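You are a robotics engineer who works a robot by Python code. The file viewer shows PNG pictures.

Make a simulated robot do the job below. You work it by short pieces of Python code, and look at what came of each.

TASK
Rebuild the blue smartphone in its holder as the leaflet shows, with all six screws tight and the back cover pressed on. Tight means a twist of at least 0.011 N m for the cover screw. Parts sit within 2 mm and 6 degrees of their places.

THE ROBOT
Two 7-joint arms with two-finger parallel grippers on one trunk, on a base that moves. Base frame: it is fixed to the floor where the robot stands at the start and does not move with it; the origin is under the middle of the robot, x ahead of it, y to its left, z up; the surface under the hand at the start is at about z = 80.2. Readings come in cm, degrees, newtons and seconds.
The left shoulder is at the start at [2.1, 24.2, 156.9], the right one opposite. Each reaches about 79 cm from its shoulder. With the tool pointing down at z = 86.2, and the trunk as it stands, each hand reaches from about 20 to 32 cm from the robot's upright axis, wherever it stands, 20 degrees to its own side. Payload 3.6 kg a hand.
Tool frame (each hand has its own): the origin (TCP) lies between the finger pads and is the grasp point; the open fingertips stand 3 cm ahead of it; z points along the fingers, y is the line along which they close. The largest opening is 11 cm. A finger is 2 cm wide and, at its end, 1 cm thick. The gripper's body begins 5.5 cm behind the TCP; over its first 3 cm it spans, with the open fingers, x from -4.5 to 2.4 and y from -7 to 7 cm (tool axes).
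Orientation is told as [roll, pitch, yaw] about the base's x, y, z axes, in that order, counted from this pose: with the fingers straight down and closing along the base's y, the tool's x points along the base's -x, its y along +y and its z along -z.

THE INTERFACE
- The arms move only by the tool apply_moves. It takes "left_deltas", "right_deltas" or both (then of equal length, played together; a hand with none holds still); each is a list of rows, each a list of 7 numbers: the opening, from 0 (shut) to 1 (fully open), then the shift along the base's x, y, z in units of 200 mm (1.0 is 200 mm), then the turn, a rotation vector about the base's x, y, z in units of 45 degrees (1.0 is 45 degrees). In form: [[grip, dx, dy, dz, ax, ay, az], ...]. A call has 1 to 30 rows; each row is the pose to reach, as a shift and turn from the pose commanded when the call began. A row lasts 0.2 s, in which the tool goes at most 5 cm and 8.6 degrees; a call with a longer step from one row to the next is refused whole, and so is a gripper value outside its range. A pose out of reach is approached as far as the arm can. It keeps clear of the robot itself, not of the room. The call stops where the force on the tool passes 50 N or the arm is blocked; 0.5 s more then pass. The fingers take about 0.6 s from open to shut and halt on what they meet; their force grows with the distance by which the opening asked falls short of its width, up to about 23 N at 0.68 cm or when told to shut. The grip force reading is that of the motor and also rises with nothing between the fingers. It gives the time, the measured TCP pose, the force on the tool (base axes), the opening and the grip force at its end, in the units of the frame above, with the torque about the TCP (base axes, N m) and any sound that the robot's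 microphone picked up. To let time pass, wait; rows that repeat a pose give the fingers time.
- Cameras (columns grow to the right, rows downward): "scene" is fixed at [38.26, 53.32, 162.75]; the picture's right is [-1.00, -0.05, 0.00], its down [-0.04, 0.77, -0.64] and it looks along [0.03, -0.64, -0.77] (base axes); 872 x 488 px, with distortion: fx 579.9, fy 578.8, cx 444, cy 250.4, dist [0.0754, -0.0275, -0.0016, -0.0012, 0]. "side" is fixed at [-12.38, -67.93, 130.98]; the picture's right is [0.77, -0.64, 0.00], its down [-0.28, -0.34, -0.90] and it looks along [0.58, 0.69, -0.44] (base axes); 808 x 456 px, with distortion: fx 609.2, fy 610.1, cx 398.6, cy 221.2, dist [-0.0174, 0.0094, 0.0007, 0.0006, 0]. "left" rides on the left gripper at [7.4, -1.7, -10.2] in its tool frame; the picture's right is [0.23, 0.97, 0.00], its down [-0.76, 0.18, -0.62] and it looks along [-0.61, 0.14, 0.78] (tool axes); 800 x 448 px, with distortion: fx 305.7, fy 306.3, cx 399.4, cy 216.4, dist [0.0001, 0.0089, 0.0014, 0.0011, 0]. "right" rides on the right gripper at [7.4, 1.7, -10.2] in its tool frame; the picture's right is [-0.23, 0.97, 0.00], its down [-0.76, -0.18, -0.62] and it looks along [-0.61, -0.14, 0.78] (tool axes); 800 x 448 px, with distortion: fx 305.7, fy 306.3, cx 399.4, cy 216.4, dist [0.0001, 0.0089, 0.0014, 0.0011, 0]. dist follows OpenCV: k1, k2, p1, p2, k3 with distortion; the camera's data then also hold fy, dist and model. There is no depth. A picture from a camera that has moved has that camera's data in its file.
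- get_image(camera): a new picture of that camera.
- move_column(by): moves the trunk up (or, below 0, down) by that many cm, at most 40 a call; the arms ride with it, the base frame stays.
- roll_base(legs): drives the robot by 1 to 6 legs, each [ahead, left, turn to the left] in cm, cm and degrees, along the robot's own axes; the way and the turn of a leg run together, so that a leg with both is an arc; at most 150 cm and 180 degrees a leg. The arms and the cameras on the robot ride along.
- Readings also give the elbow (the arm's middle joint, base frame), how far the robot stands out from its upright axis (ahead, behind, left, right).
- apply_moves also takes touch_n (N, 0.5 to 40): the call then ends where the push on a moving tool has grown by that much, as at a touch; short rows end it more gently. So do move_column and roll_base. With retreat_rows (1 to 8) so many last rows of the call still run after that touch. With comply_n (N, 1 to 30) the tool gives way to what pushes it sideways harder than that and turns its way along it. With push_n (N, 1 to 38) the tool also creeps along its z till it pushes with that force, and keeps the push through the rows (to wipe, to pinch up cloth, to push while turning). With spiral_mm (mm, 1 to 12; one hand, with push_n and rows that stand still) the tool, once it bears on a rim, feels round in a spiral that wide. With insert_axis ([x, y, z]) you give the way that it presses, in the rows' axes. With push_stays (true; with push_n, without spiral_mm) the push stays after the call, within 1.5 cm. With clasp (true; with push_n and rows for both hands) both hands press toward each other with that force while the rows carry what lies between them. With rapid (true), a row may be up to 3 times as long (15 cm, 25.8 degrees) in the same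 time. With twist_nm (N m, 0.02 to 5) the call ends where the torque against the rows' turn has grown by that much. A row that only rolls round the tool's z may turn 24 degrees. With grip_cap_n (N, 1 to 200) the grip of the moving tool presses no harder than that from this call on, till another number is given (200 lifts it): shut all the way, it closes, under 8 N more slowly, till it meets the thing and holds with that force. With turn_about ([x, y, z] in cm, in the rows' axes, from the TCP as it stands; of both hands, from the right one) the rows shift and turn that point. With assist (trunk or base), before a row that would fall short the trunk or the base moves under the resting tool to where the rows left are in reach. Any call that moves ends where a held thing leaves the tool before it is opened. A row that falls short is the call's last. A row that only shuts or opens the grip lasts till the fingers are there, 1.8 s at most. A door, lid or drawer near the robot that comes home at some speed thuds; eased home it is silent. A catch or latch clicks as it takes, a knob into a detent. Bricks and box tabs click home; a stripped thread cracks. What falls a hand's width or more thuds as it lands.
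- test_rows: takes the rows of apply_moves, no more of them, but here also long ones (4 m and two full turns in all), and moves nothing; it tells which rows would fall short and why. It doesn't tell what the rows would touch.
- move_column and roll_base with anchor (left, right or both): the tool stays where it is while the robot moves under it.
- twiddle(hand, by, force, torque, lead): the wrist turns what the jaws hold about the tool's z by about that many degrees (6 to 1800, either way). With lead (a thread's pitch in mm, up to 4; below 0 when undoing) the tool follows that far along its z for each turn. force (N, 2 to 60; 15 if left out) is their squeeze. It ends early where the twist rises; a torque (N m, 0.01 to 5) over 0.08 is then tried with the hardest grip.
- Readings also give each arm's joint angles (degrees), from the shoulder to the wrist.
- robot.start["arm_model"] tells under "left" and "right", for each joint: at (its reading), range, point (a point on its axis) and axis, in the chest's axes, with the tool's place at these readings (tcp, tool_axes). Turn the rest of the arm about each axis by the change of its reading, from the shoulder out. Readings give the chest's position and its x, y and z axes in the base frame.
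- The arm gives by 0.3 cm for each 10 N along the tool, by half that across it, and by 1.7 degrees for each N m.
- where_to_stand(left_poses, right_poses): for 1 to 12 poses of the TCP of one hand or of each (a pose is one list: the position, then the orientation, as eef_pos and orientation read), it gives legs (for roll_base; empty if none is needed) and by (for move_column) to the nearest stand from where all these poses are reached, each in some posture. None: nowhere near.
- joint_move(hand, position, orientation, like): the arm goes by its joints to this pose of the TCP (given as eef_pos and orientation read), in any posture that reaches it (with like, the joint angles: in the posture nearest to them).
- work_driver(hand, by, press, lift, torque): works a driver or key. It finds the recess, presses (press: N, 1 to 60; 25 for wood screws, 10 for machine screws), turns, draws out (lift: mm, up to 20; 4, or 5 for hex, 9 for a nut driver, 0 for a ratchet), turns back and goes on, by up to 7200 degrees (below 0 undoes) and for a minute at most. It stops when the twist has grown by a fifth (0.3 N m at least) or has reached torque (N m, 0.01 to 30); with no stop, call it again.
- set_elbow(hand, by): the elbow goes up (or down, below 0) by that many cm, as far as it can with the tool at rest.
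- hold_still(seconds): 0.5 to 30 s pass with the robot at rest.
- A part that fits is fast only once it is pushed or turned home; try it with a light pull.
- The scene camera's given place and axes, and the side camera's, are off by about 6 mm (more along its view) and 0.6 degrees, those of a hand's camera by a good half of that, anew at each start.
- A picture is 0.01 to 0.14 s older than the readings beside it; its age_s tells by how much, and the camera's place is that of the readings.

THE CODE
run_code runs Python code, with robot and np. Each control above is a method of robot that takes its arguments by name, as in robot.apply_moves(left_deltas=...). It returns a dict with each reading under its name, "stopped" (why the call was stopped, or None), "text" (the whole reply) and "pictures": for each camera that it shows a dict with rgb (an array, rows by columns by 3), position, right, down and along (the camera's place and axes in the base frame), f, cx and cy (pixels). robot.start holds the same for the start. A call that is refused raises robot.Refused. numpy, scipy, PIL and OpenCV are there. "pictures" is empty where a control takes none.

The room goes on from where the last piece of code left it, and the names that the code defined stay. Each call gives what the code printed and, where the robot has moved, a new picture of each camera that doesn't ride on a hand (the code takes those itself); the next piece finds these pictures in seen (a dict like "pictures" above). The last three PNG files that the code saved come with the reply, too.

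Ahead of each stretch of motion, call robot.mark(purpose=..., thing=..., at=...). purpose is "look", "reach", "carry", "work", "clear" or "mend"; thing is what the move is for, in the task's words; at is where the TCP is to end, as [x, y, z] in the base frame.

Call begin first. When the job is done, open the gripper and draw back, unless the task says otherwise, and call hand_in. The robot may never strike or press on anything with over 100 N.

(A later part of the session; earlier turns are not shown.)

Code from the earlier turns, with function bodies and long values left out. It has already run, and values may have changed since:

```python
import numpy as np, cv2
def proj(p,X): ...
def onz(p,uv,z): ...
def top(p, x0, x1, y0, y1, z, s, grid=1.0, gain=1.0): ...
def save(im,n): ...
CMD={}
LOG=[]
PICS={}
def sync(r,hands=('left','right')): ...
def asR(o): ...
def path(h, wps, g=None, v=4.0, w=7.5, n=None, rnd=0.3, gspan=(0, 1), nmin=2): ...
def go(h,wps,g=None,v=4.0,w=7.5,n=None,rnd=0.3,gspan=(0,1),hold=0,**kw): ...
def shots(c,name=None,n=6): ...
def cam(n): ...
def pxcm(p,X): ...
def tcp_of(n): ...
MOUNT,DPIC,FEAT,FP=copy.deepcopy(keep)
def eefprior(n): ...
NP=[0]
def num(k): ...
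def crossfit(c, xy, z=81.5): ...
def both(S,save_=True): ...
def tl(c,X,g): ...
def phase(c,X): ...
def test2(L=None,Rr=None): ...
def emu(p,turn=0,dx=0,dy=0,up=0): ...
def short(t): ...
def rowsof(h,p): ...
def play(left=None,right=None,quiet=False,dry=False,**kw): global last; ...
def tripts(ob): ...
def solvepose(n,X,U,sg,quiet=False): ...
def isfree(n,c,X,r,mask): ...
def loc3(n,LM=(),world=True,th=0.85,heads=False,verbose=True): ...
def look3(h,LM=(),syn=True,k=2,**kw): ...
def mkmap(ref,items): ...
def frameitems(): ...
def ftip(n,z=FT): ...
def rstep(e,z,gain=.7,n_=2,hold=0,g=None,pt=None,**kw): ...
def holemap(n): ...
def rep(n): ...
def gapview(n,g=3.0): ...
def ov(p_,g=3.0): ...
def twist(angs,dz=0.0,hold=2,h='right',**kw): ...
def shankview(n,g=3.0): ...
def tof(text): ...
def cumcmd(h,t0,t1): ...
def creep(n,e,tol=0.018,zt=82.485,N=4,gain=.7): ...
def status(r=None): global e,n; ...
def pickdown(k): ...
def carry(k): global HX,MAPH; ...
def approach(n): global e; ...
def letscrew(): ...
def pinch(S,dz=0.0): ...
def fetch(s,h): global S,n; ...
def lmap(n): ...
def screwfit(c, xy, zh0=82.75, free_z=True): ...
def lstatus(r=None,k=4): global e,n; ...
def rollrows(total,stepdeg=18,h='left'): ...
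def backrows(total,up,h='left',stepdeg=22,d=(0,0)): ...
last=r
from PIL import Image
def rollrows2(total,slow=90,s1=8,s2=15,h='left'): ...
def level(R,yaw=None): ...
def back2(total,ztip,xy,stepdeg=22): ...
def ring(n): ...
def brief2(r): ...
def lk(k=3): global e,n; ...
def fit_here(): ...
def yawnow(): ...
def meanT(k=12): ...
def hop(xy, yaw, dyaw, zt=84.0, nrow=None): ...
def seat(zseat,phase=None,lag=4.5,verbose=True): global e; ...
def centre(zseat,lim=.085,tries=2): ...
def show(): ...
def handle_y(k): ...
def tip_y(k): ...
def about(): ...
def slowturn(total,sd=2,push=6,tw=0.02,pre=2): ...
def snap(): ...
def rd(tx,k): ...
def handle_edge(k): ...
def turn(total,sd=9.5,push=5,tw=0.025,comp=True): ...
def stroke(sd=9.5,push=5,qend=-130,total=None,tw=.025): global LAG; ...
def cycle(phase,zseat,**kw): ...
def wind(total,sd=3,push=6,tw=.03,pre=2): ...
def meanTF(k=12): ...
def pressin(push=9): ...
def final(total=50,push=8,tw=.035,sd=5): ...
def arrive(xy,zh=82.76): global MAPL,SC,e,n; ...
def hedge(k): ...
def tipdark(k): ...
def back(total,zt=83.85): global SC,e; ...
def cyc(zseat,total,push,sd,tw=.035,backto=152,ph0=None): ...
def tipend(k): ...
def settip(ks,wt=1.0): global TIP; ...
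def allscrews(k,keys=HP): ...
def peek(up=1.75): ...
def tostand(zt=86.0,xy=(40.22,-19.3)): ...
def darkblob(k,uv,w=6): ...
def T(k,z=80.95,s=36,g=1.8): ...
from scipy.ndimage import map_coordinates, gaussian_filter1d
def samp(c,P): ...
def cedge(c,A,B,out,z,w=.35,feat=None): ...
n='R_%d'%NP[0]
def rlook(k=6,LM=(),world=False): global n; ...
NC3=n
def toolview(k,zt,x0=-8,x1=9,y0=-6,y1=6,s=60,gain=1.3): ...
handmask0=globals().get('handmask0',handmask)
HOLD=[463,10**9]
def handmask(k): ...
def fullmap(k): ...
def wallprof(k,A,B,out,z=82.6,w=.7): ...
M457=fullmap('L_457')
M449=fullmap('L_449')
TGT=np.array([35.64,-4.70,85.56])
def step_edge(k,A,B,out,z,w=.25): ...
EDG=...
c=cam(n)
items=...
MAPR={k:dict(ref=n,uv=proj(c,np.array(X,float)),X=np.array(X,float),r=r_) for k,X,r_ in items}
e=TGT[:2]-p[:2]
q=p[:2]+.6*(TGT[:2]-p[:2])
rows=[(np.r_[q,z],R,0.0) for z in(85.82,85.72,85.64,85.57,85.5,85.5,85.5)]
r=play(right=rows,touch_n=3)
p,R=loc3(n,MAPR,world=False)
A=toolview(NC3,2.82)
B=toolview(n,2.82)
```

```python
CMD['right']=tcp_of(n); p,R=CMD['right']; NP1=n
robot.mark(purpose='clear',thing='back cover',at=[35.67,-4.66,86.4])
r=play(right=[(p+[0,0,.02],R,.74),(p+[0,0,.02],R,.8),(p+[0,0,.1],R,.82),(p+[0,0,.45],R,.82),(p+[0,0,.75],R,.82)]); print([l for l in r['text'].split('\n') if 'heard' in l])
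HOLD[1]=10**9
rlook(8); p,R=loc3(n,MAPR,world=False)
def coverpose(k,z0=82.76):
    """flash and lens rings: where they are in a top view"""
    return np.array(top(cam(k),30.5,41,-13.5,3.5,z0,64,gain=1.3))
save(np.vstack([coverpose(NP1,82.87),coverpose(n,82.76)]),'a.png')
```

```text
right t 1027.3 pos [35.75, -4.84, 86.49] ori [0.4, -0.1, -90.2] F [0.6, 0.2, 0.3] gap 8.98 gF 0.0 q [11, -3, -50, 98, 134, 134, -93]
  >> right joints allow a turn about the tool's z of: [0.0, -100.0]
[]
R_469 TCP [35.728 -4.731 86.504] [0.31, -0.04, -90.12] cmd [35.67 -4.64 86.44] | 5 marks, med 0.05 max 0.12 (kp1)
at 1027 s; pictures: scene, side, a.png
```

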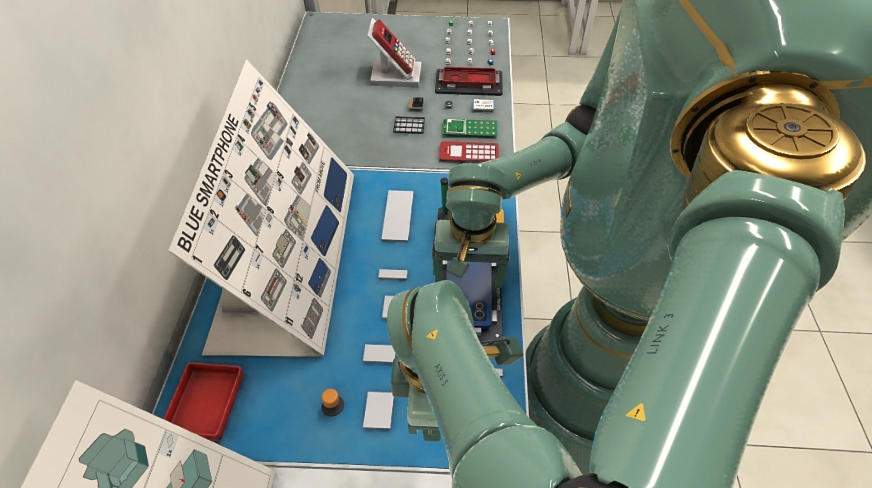

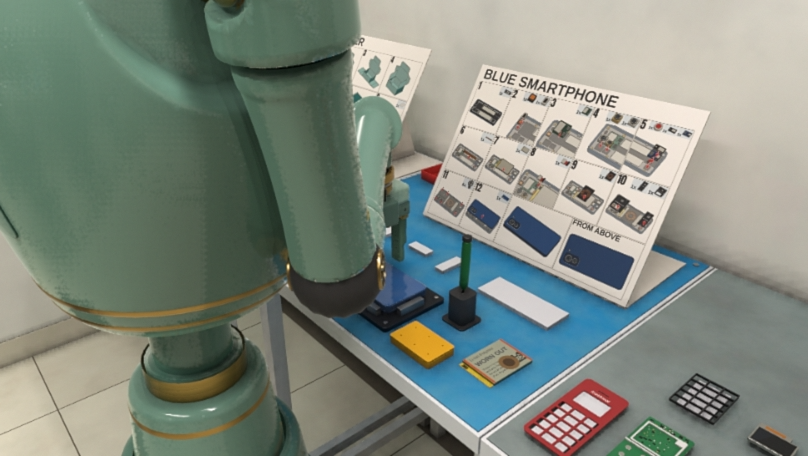

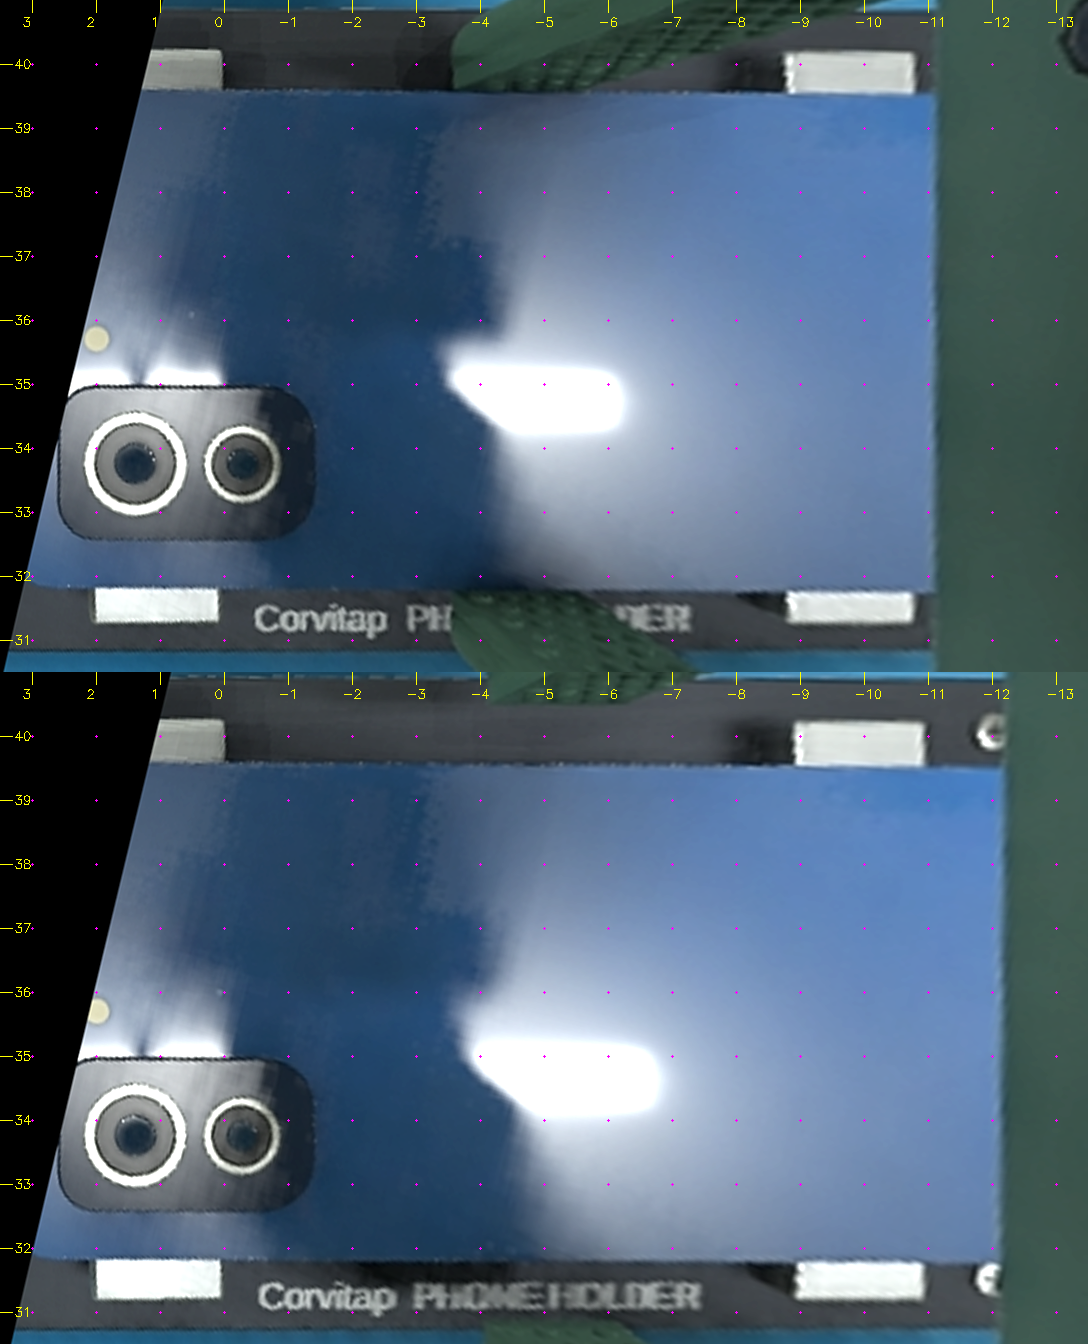

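```python
CMD['right']=tcp_of(n); p,R=CMD['right']; R=asR(-90.1); q=np.array([35.66,-4.85])
robot.mark(purpose='work',thing='back cover',at=[35.66,-4.85,85.7])
r=play(right=[(np.r_[q,86.5],R,.55),(np.r_[q,86.45],R,.25),(np.r_[q,86.35],R,.03),(np.r_[q,86.15],R,.02),(np.r_[q,86.0],R,.02)],quiet=True)
print(r['right_eef_pos'],r['right_finger_gap'],r['right_force'])
rows=[(np.r_[q,z],R,.02) for z in(85.88,85.78,85.7,85.62,85.55,85.5,85.5,85.5)]
r=play(right=rows); print([l for l in r['text'].split('\n') if 'heard' in l])
rlook(4); p,R_=loc3(n,MAPR,world=False)
save(coverpose(n,82.75),'a.png')
```

```text
[35.51, -4.87, 85.98] 0.99 [-1.0, 0.4, -0.4]
  right t 1033.3 pos [35.6, -4.94, 85.88] ori [0.0, -0.2, -90.3] F [-1.9, -3.1, 8.6] gap 0.37 gF 0.1 q [10, -4, -50, 97, 134, 132, -93]
  >> left_mean force: [-0.07, -0.31, 0.15]
  >> right_mean force: [-1.36, -2.72, 9.66]
  >> right joints allow a turn about the tool's z of: [0.0, -100.0]
  >> heard: snap
['heard: snap']
R_470 TCP [35.616 -4.778 85.836] [-0.05, -0.17, -90.13] cmd [35.66 -4.85 85.5 ] | 8 marks, med 0.07 max 0.19 (kb)
at 1033 s; pictures: scene, side, a.png
```

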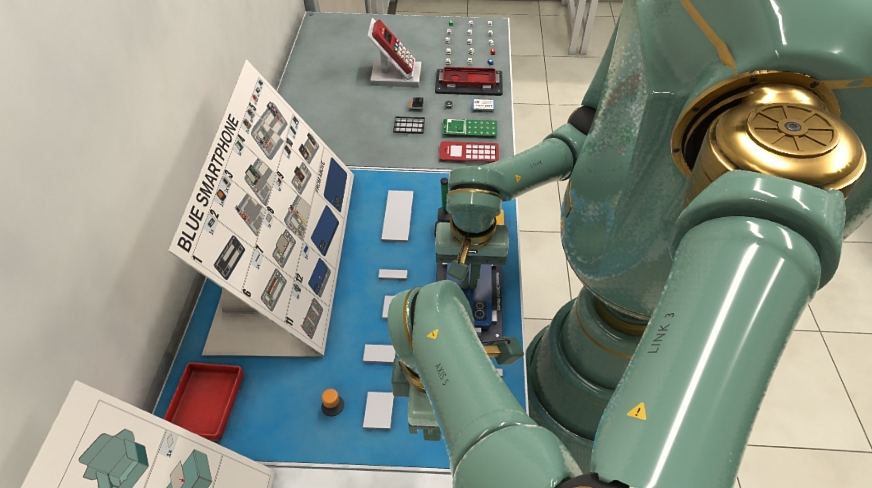

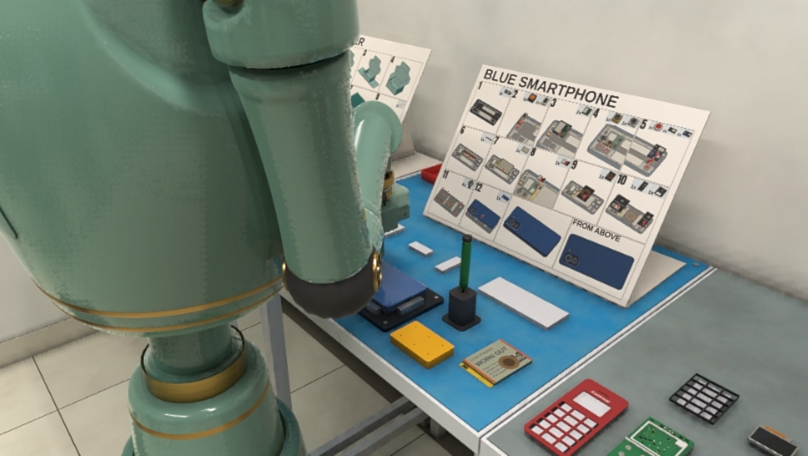

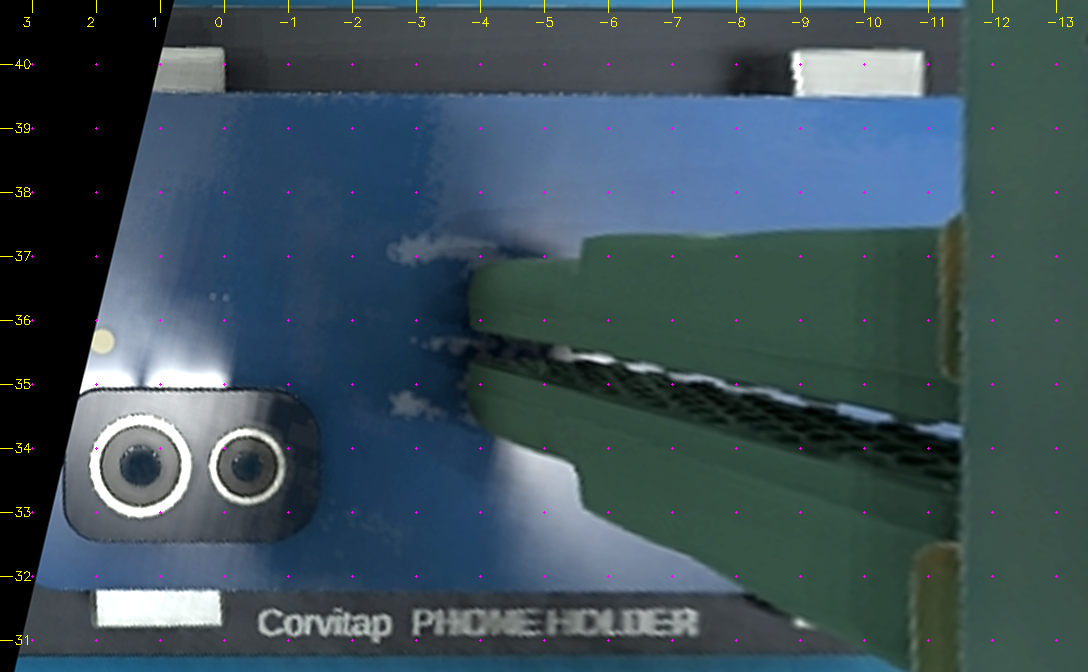

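```python
cs=dict(seen['side'])
X=None
for z in np.arange(90,81,-.05):
    P=onz(cs,(483,213),z)
    if P[0]>=58.6+(z-80.3)*np.tan(np.radians(22)): X=P;break
print(X)
cand=[]
for k in PICS:
    try:
        c=cam(k); uv=proj(c,X)
        if (X-c['position'])@c['along']>0 and 40<uv[0]<760 and 30<uv[1]<420 and isfree(k,c,X,3,handmask0(k)): cand.append((round(pxcm(c,X),1),k))
    except Exception as ex: pass
cand.sort(reverse=True); print(cand[:8])
u=np.array([0,-1,0.]); v=np.array([np.sin(np.radians(22)),0,np.cos(np.radians(22))])
def leafview(k,w=9,h=6,s=45):
    a,b=np.meshgrid(np.arange(-w,w,1/s),np.arange(h,-h,-1/s)); V,ok=samp(cam(k),X+a[...,None]*u+b[...,None]*v); return np.clip(V*ok[...,None]*1.3,0,255).astype(np.uint8)
save(np.hstack([leafview(k) for _,k in cand[:2]]),'a.png')
```

```text
[60.66522663 -3.83745187 85.3       ]
[(np.float64(8.2), 'L1')]
at 1033 s; pictures: a.png
```

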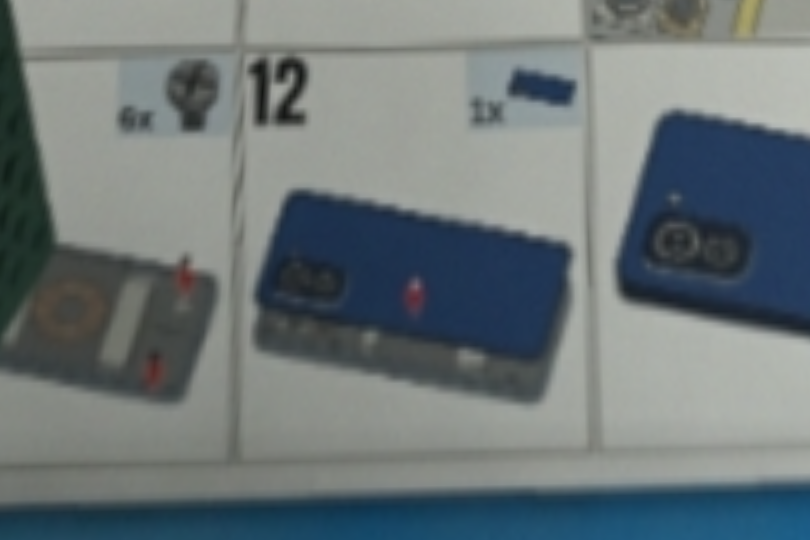

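```python
sync(last,['right']); p,R=CMD['right']
robot.mark(purpose='clear',thing='back cover',at=[34,-33,98])
rows=[(p+[0,0,.5],R,.02)]+[(p+[-.0*i,-.0*i,z],R,g) for i,(z,g) in enumerate(((1.5,.1),(3.5,.25),(6,.4),(8.5,.5),(10.3,.5),(11,.5)))]
print(play(right=rows,dry=True))
r=play(right=rows); print([l for l in r['text'].split('\n') if 'heard' in l])
HOLD[1]=469
rlook(8)
try: p,R_=loc3(n,M457,world=True)
except Exception as ex: print(ex)
im=np.clip(PICS[n]['rgb'].astype(float)*1.5,0,255).astype(np.uint8); Image.fromarray(im).resize((1600,896),Image.LANCZOS).save('b.png')
nr=n; NP[0]+=1; nl='L_%d'%NP[0]; p_=shots('left',nl,8); p_['hand']='left'; DPIC[nl]=eefprior(nl)/2
im=np.clip(PICS[nl]['rgb'].astype(float)*1.9,0,255).astype(np.uint8); Image.fromarray(im[:300,:330]).resize((1320,1200),Image.LANCZOS).save('c.png')
```

```text
every row is in reach
  right t 1035.1 pos [35.71, -4.96, 96.5] ori [-0.4, 0.1, -90.3] F [-0.4, -0.4, 0.3] gap 5.47 gF 0.1 q [32, 4, -64, 112, 136, 165, -94]
  >> right joints allow a turn about the tool's z of: [260.0, -100.0]
[]
R_471 TCP [35.677 -4.841 96.526] [-0.36, 0.15, -90.2] cmd [35.6  -4.94 96.88] | 14 marks, med 0.30 max 1.08 (mc12)
at 1035 s; pictures: scene, side, b.png, c.png
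```

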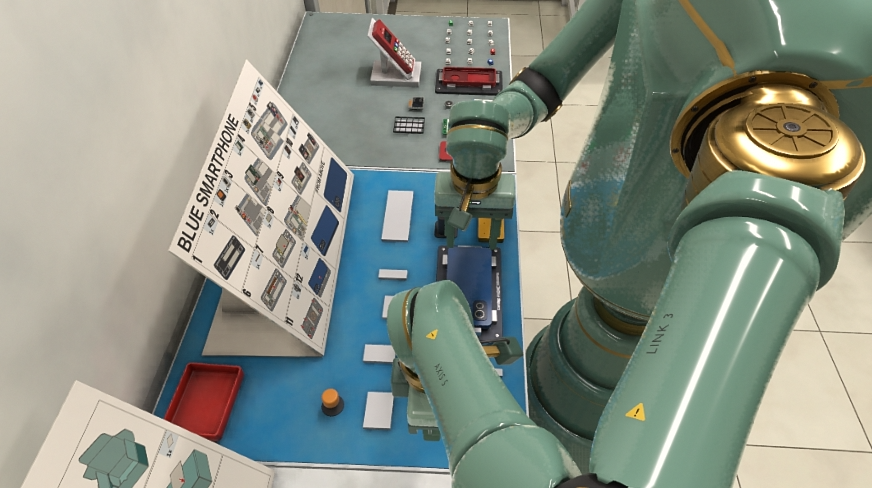

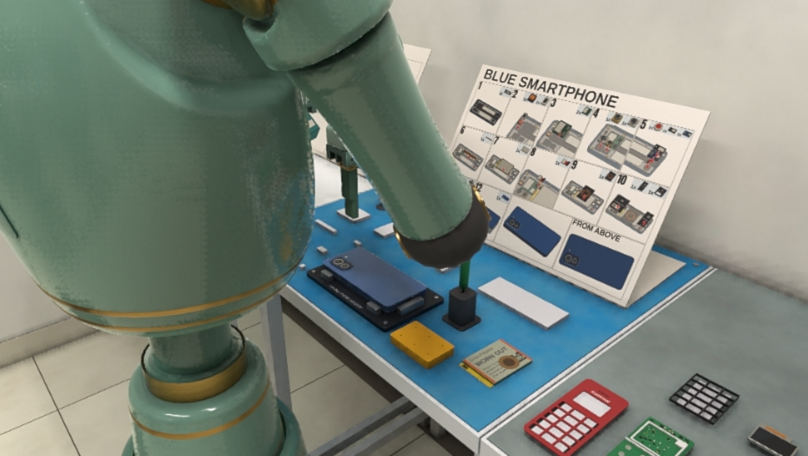

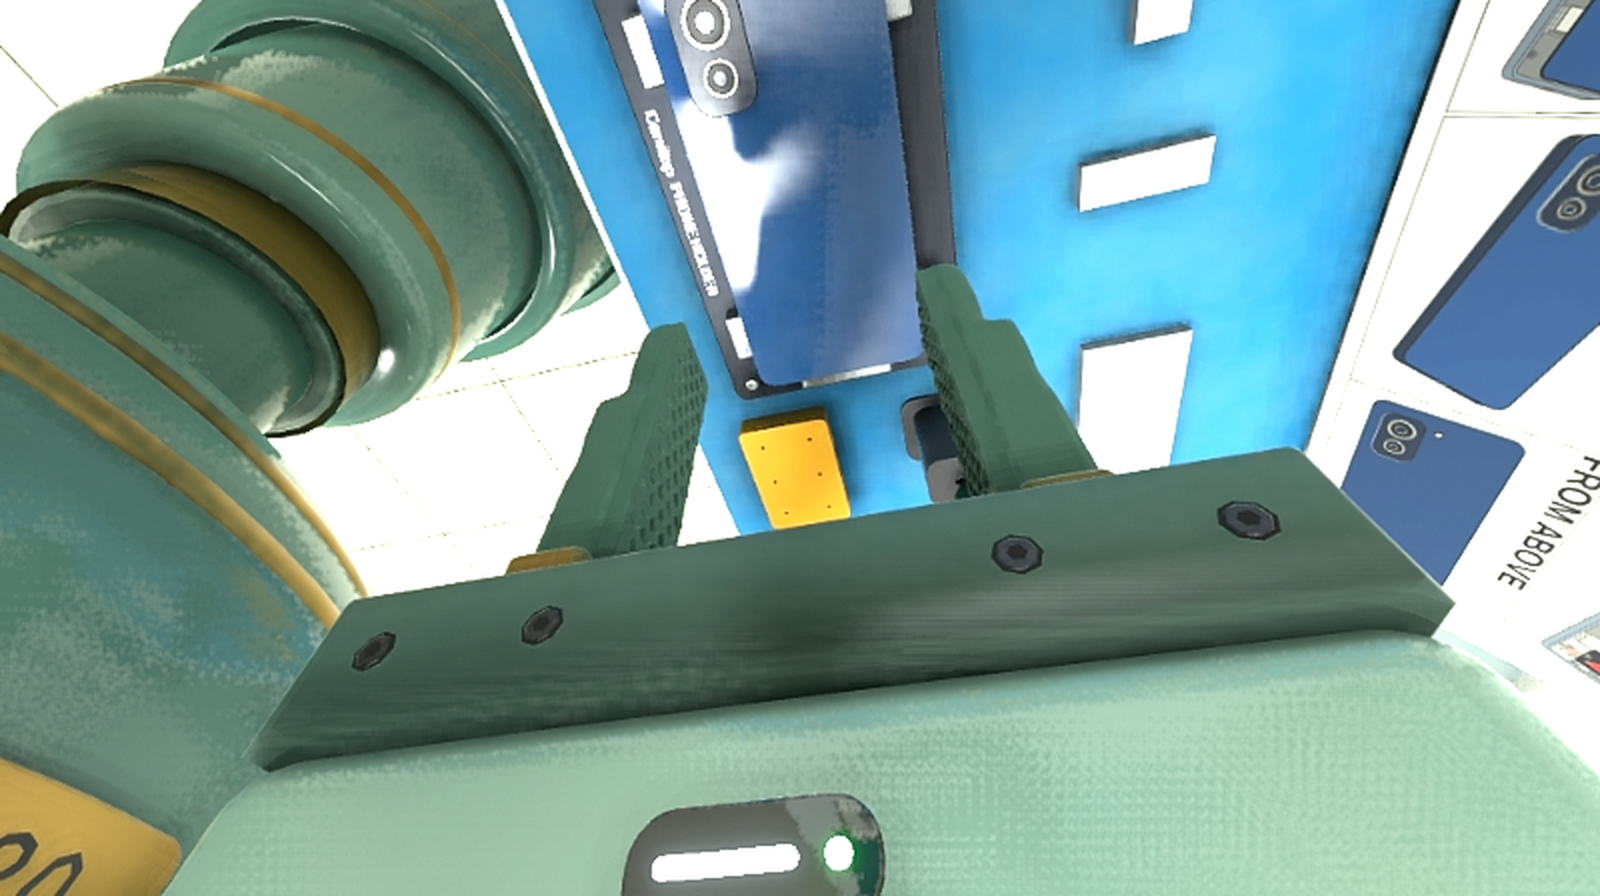

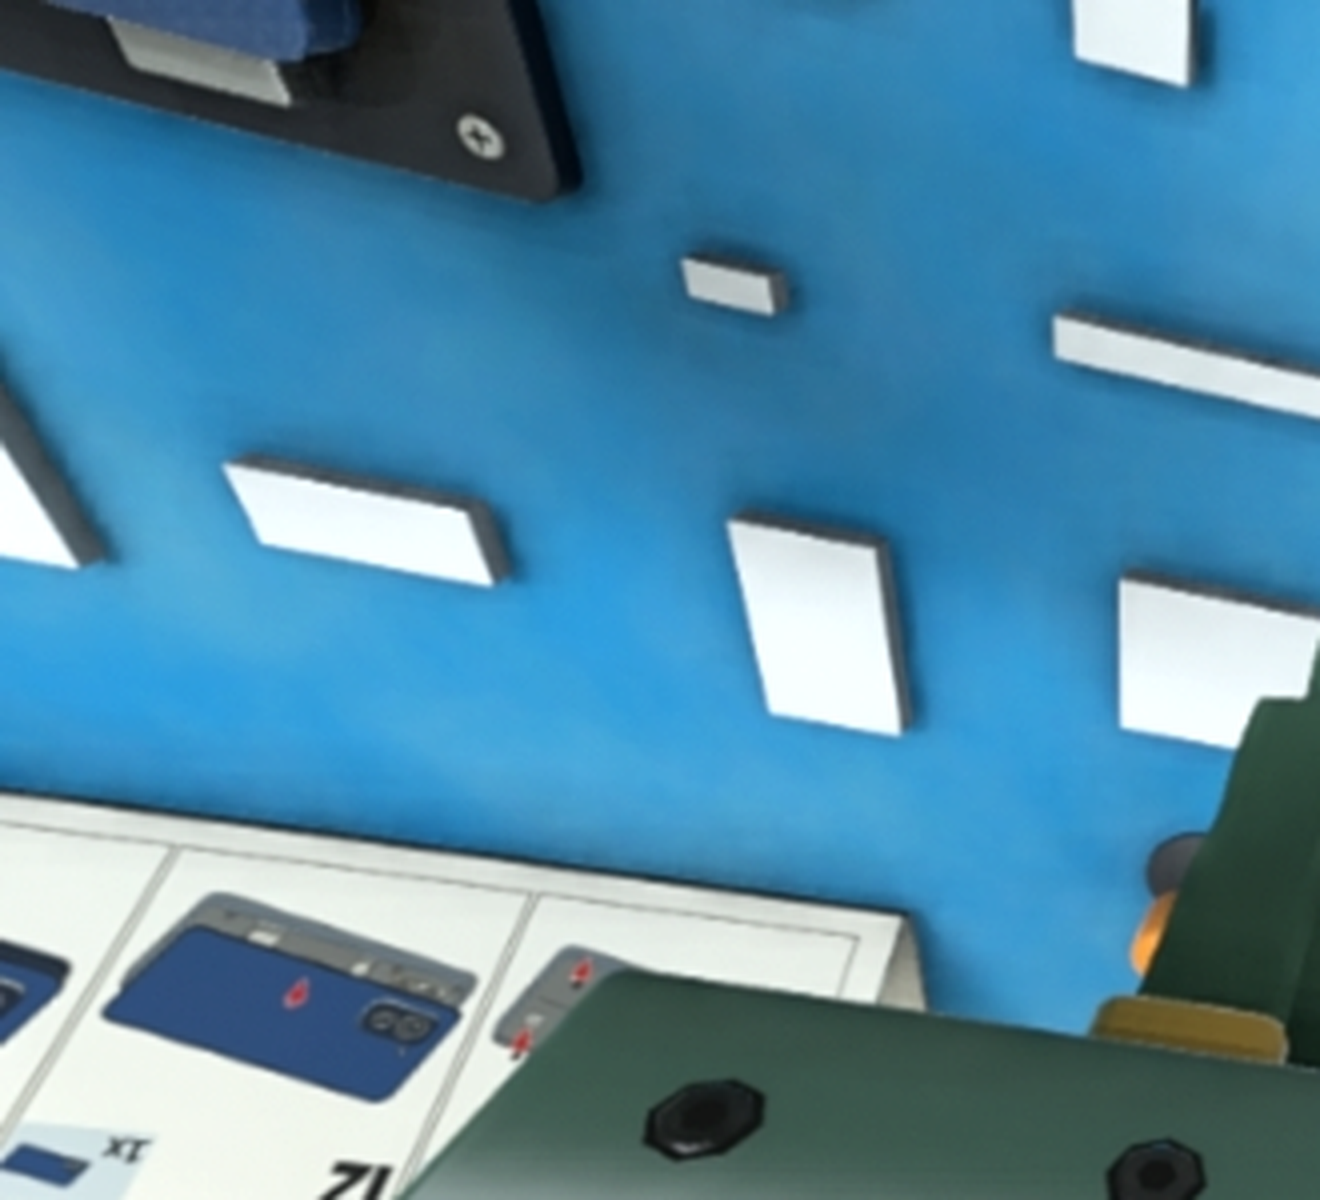

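```python
CMD['right']=tcp_of(nr)
Rp=path('right',[((33.5,-13,96.5),-90),((33,-31,96),-70)],g=.6,v=3.5); tx=play(right=Rp,dry=True); print(tx)
if 'every row' in tx: r=play(right=Rp); print([l for l in r['text'].split('\n') if 'heard' in l])
save(top(cam(nr),30,41.5,-15,3.5,82.76,56,gain=1.1),'a.png')
sc=robot.get_image(camera='scene')['pictures']['scene']; sd=robot.get_image(camera='side')['pictures']['side']
st=robot.start['pictures']
A=np.hstack([st['scene']['rgb'][0:480,150:560],sc['rgb'][0:480,150:560]]); Image.fromarray(A).resize((1640,960),Image.LANCZOS).save('b.png')
Image.fromarray(sd['rgb'][225:390,290:580]).resize((1450,825),Image.LANCZOS).save('c.png')
```

```text
every row is in reach
  right t 1037.8 pos [32.95, -31.09, 95.97] ori [0.4, -0.3, -70.0] F [-0.3, 0.4, -0.2] gap 6.55 gF 0.1 q [4, 40, -24, 135, 161, 146, -126]
  >> right joints allow a turn about the tool's z of: [320.0, -50.0]
[]
at 1038 s; pictures: scene, side, a.png, b.png, c.png
```

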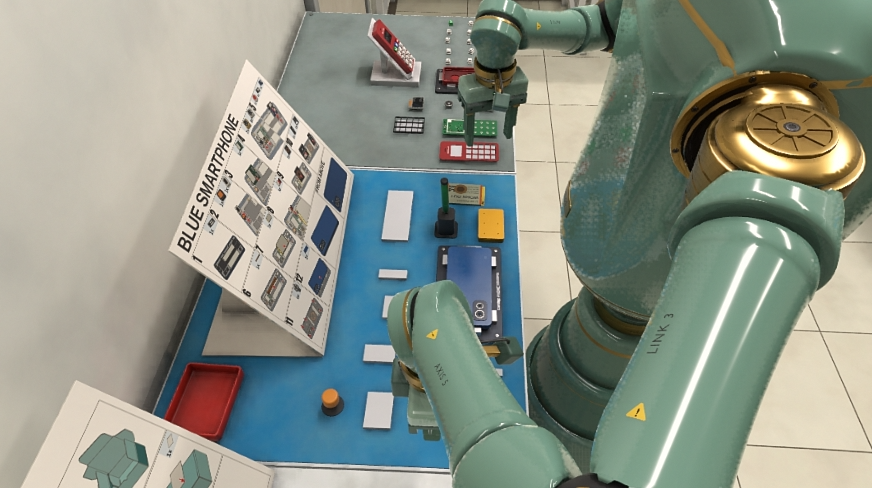

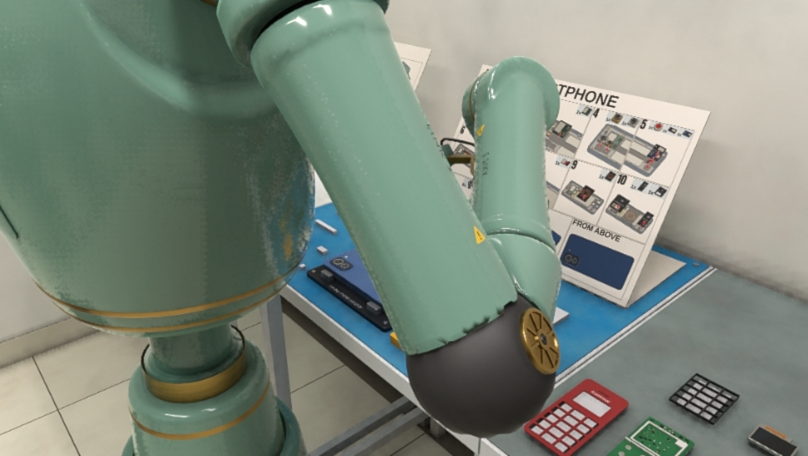

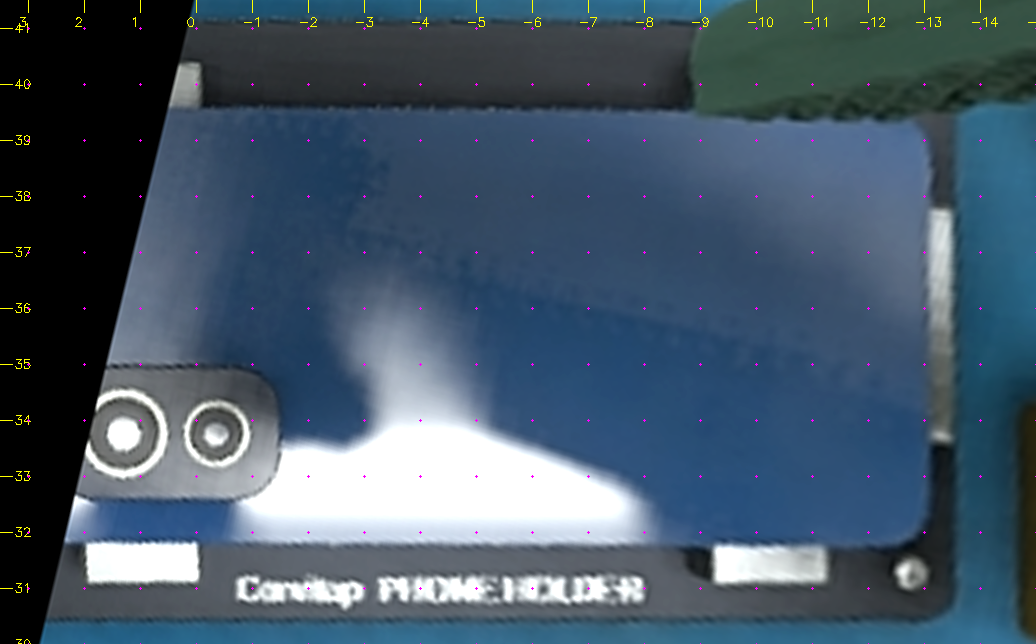

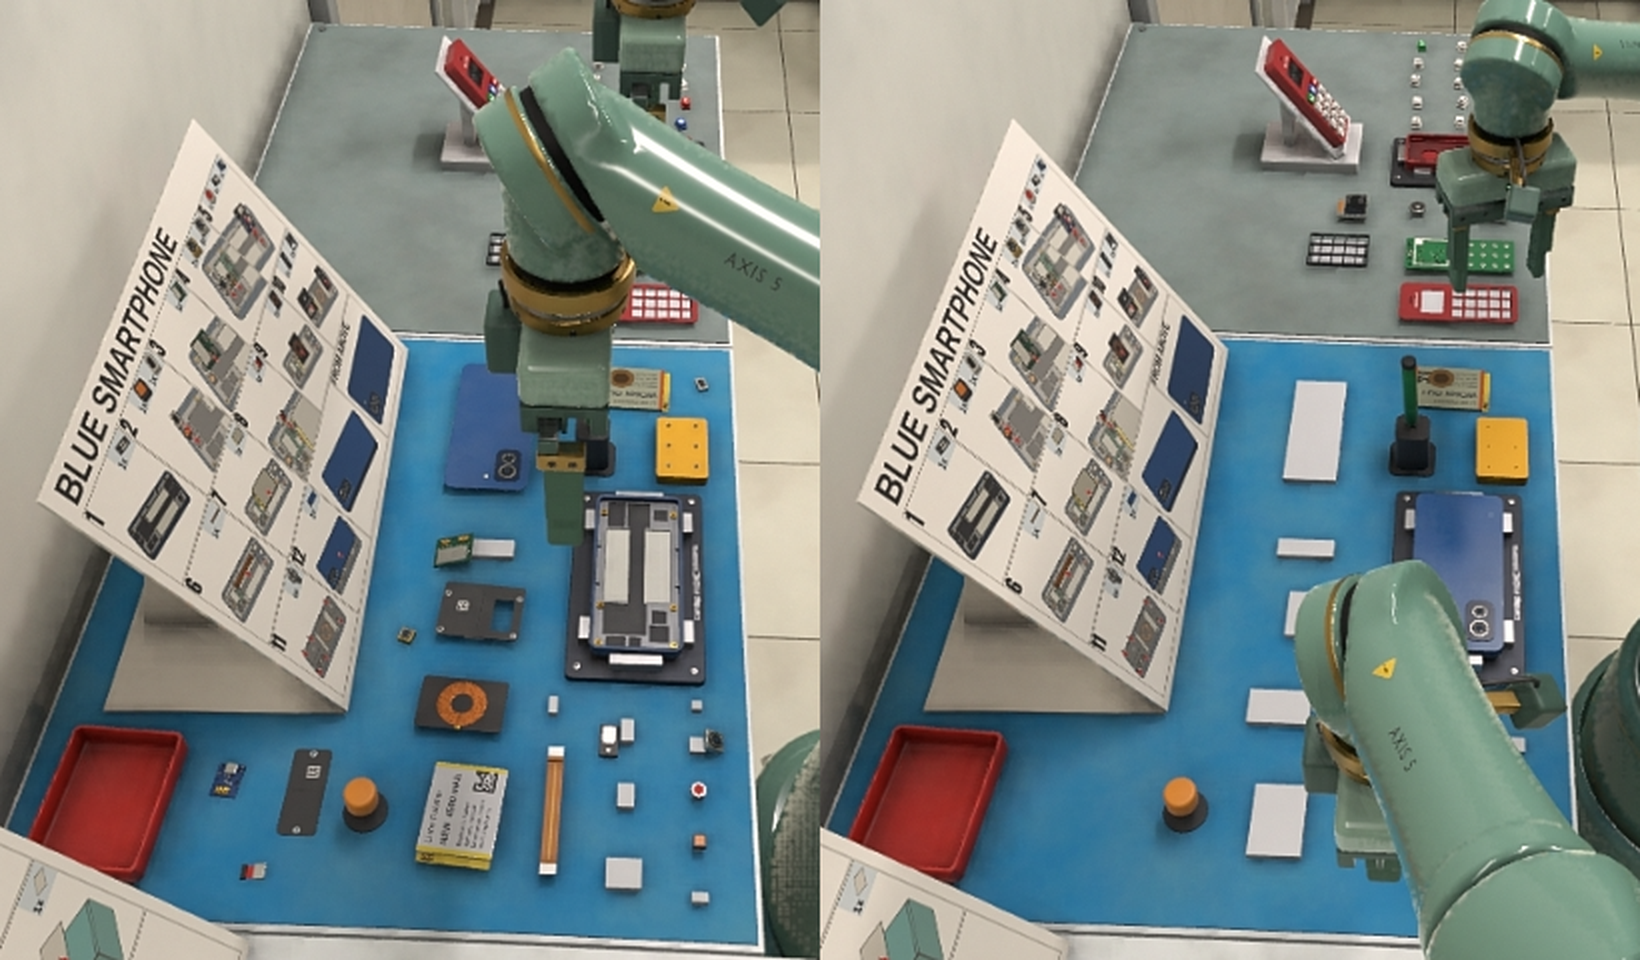

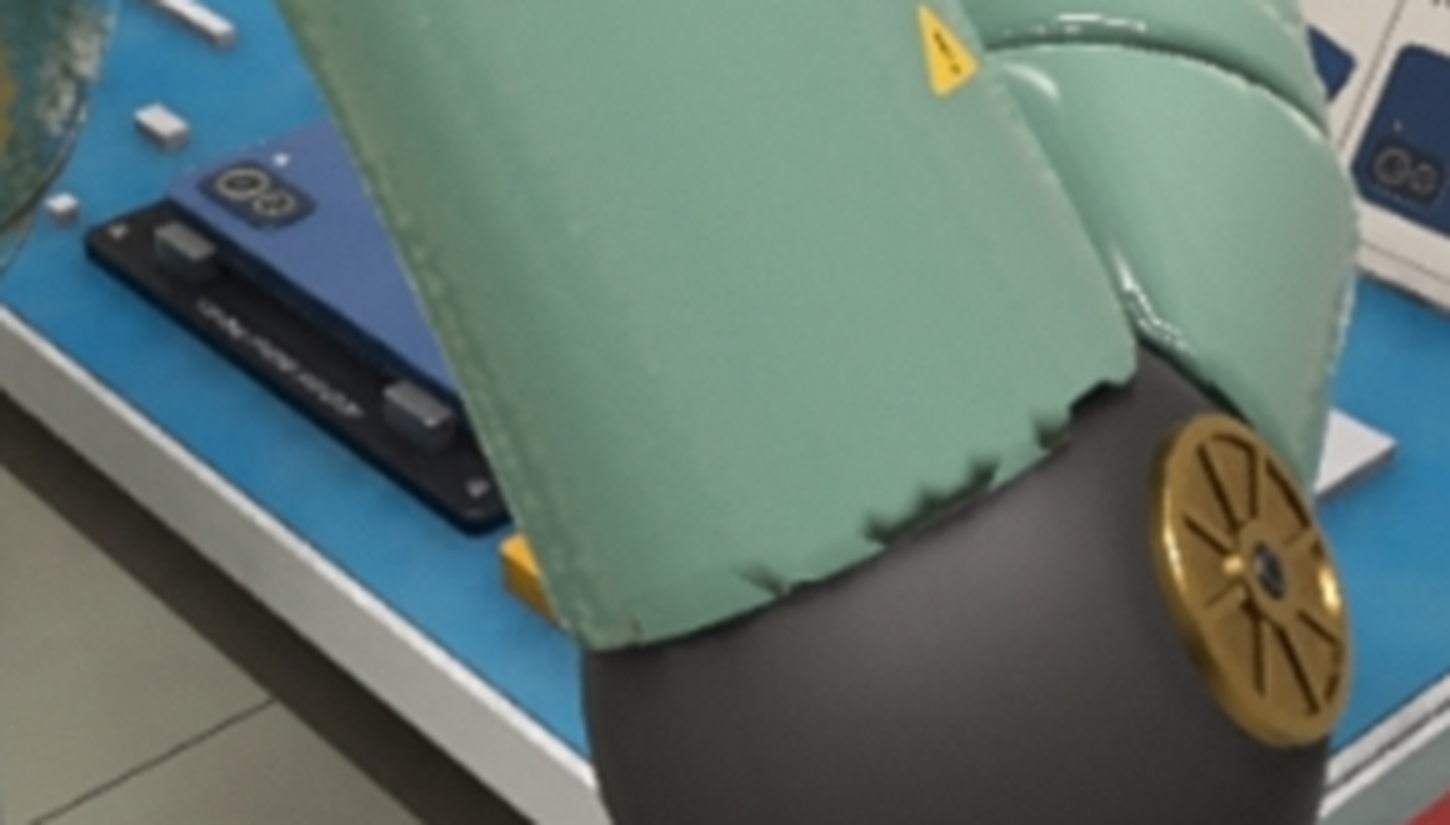

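```python
ims=[robot.get_image(camera='scene')['pictures']['scene']['rgb'].astype(float) for i in range(6)]
A=np.clip(np.mean(ims,0)*1.25,0,255).astype(np.uint8)[170:350,420:520]
a=np.array(Image.fromarray(A).resize((500,900),Image.LANCZOS))
b=np.array(Image.fromarray(np.clip(PICS[nr]['rgb'][0:210,300:490].astype(float)*1.1,0,255).astype(np.uint8)).resize((814,900),Image.LANCZOS))
Image.fromarray(np.hstack([a,b])).save('a.png')
print([ (rd(x[2],'time_s'),l) for x in LOG[-190:] for l in x[2].split('\n') if l.startswith('heard')])
```

```text
[(array(1033.3), 'heard: snap')]
at 1038 s; pictures: a.png
```

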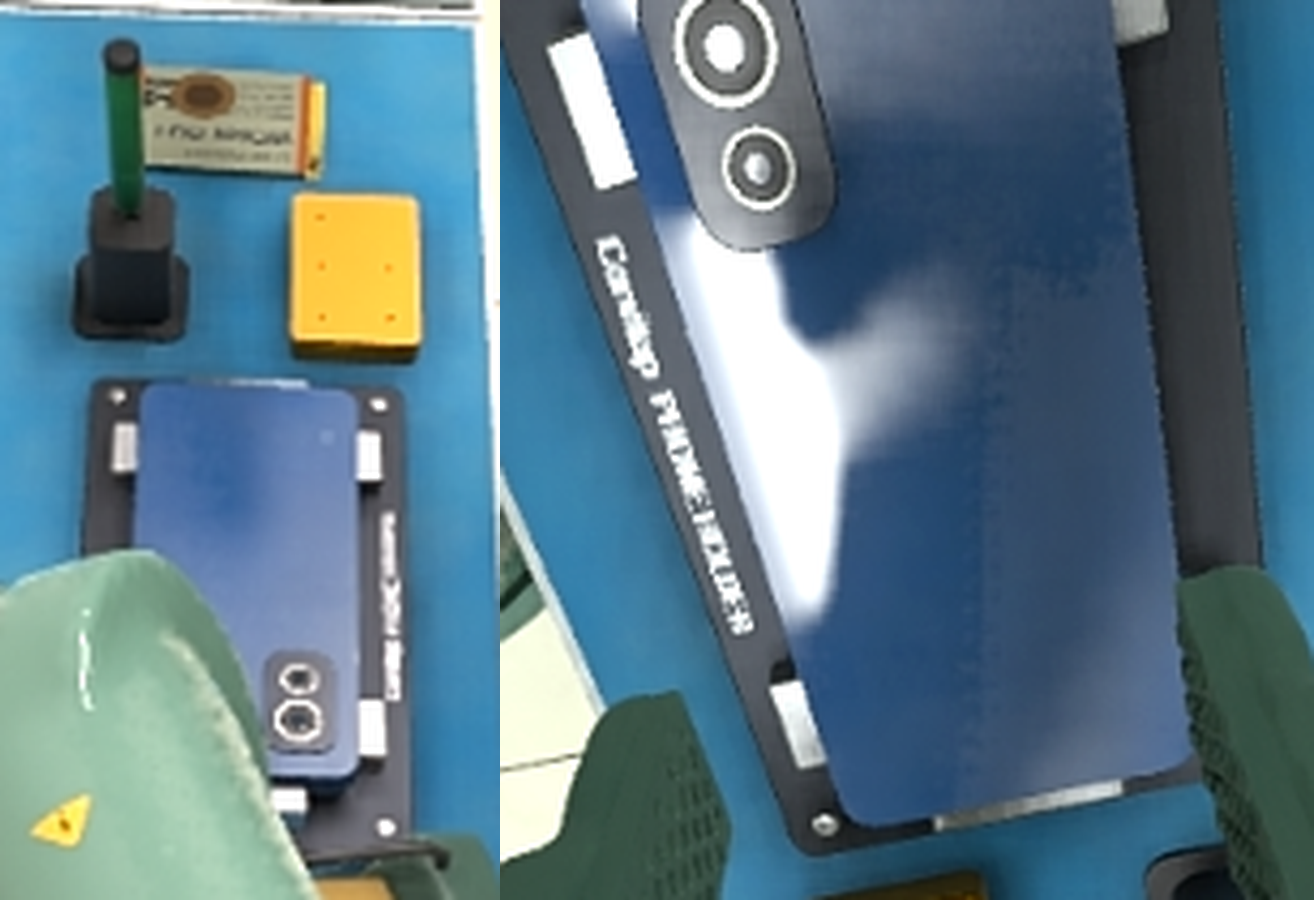

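Request:
hand_in()

```text
Handed in.
```

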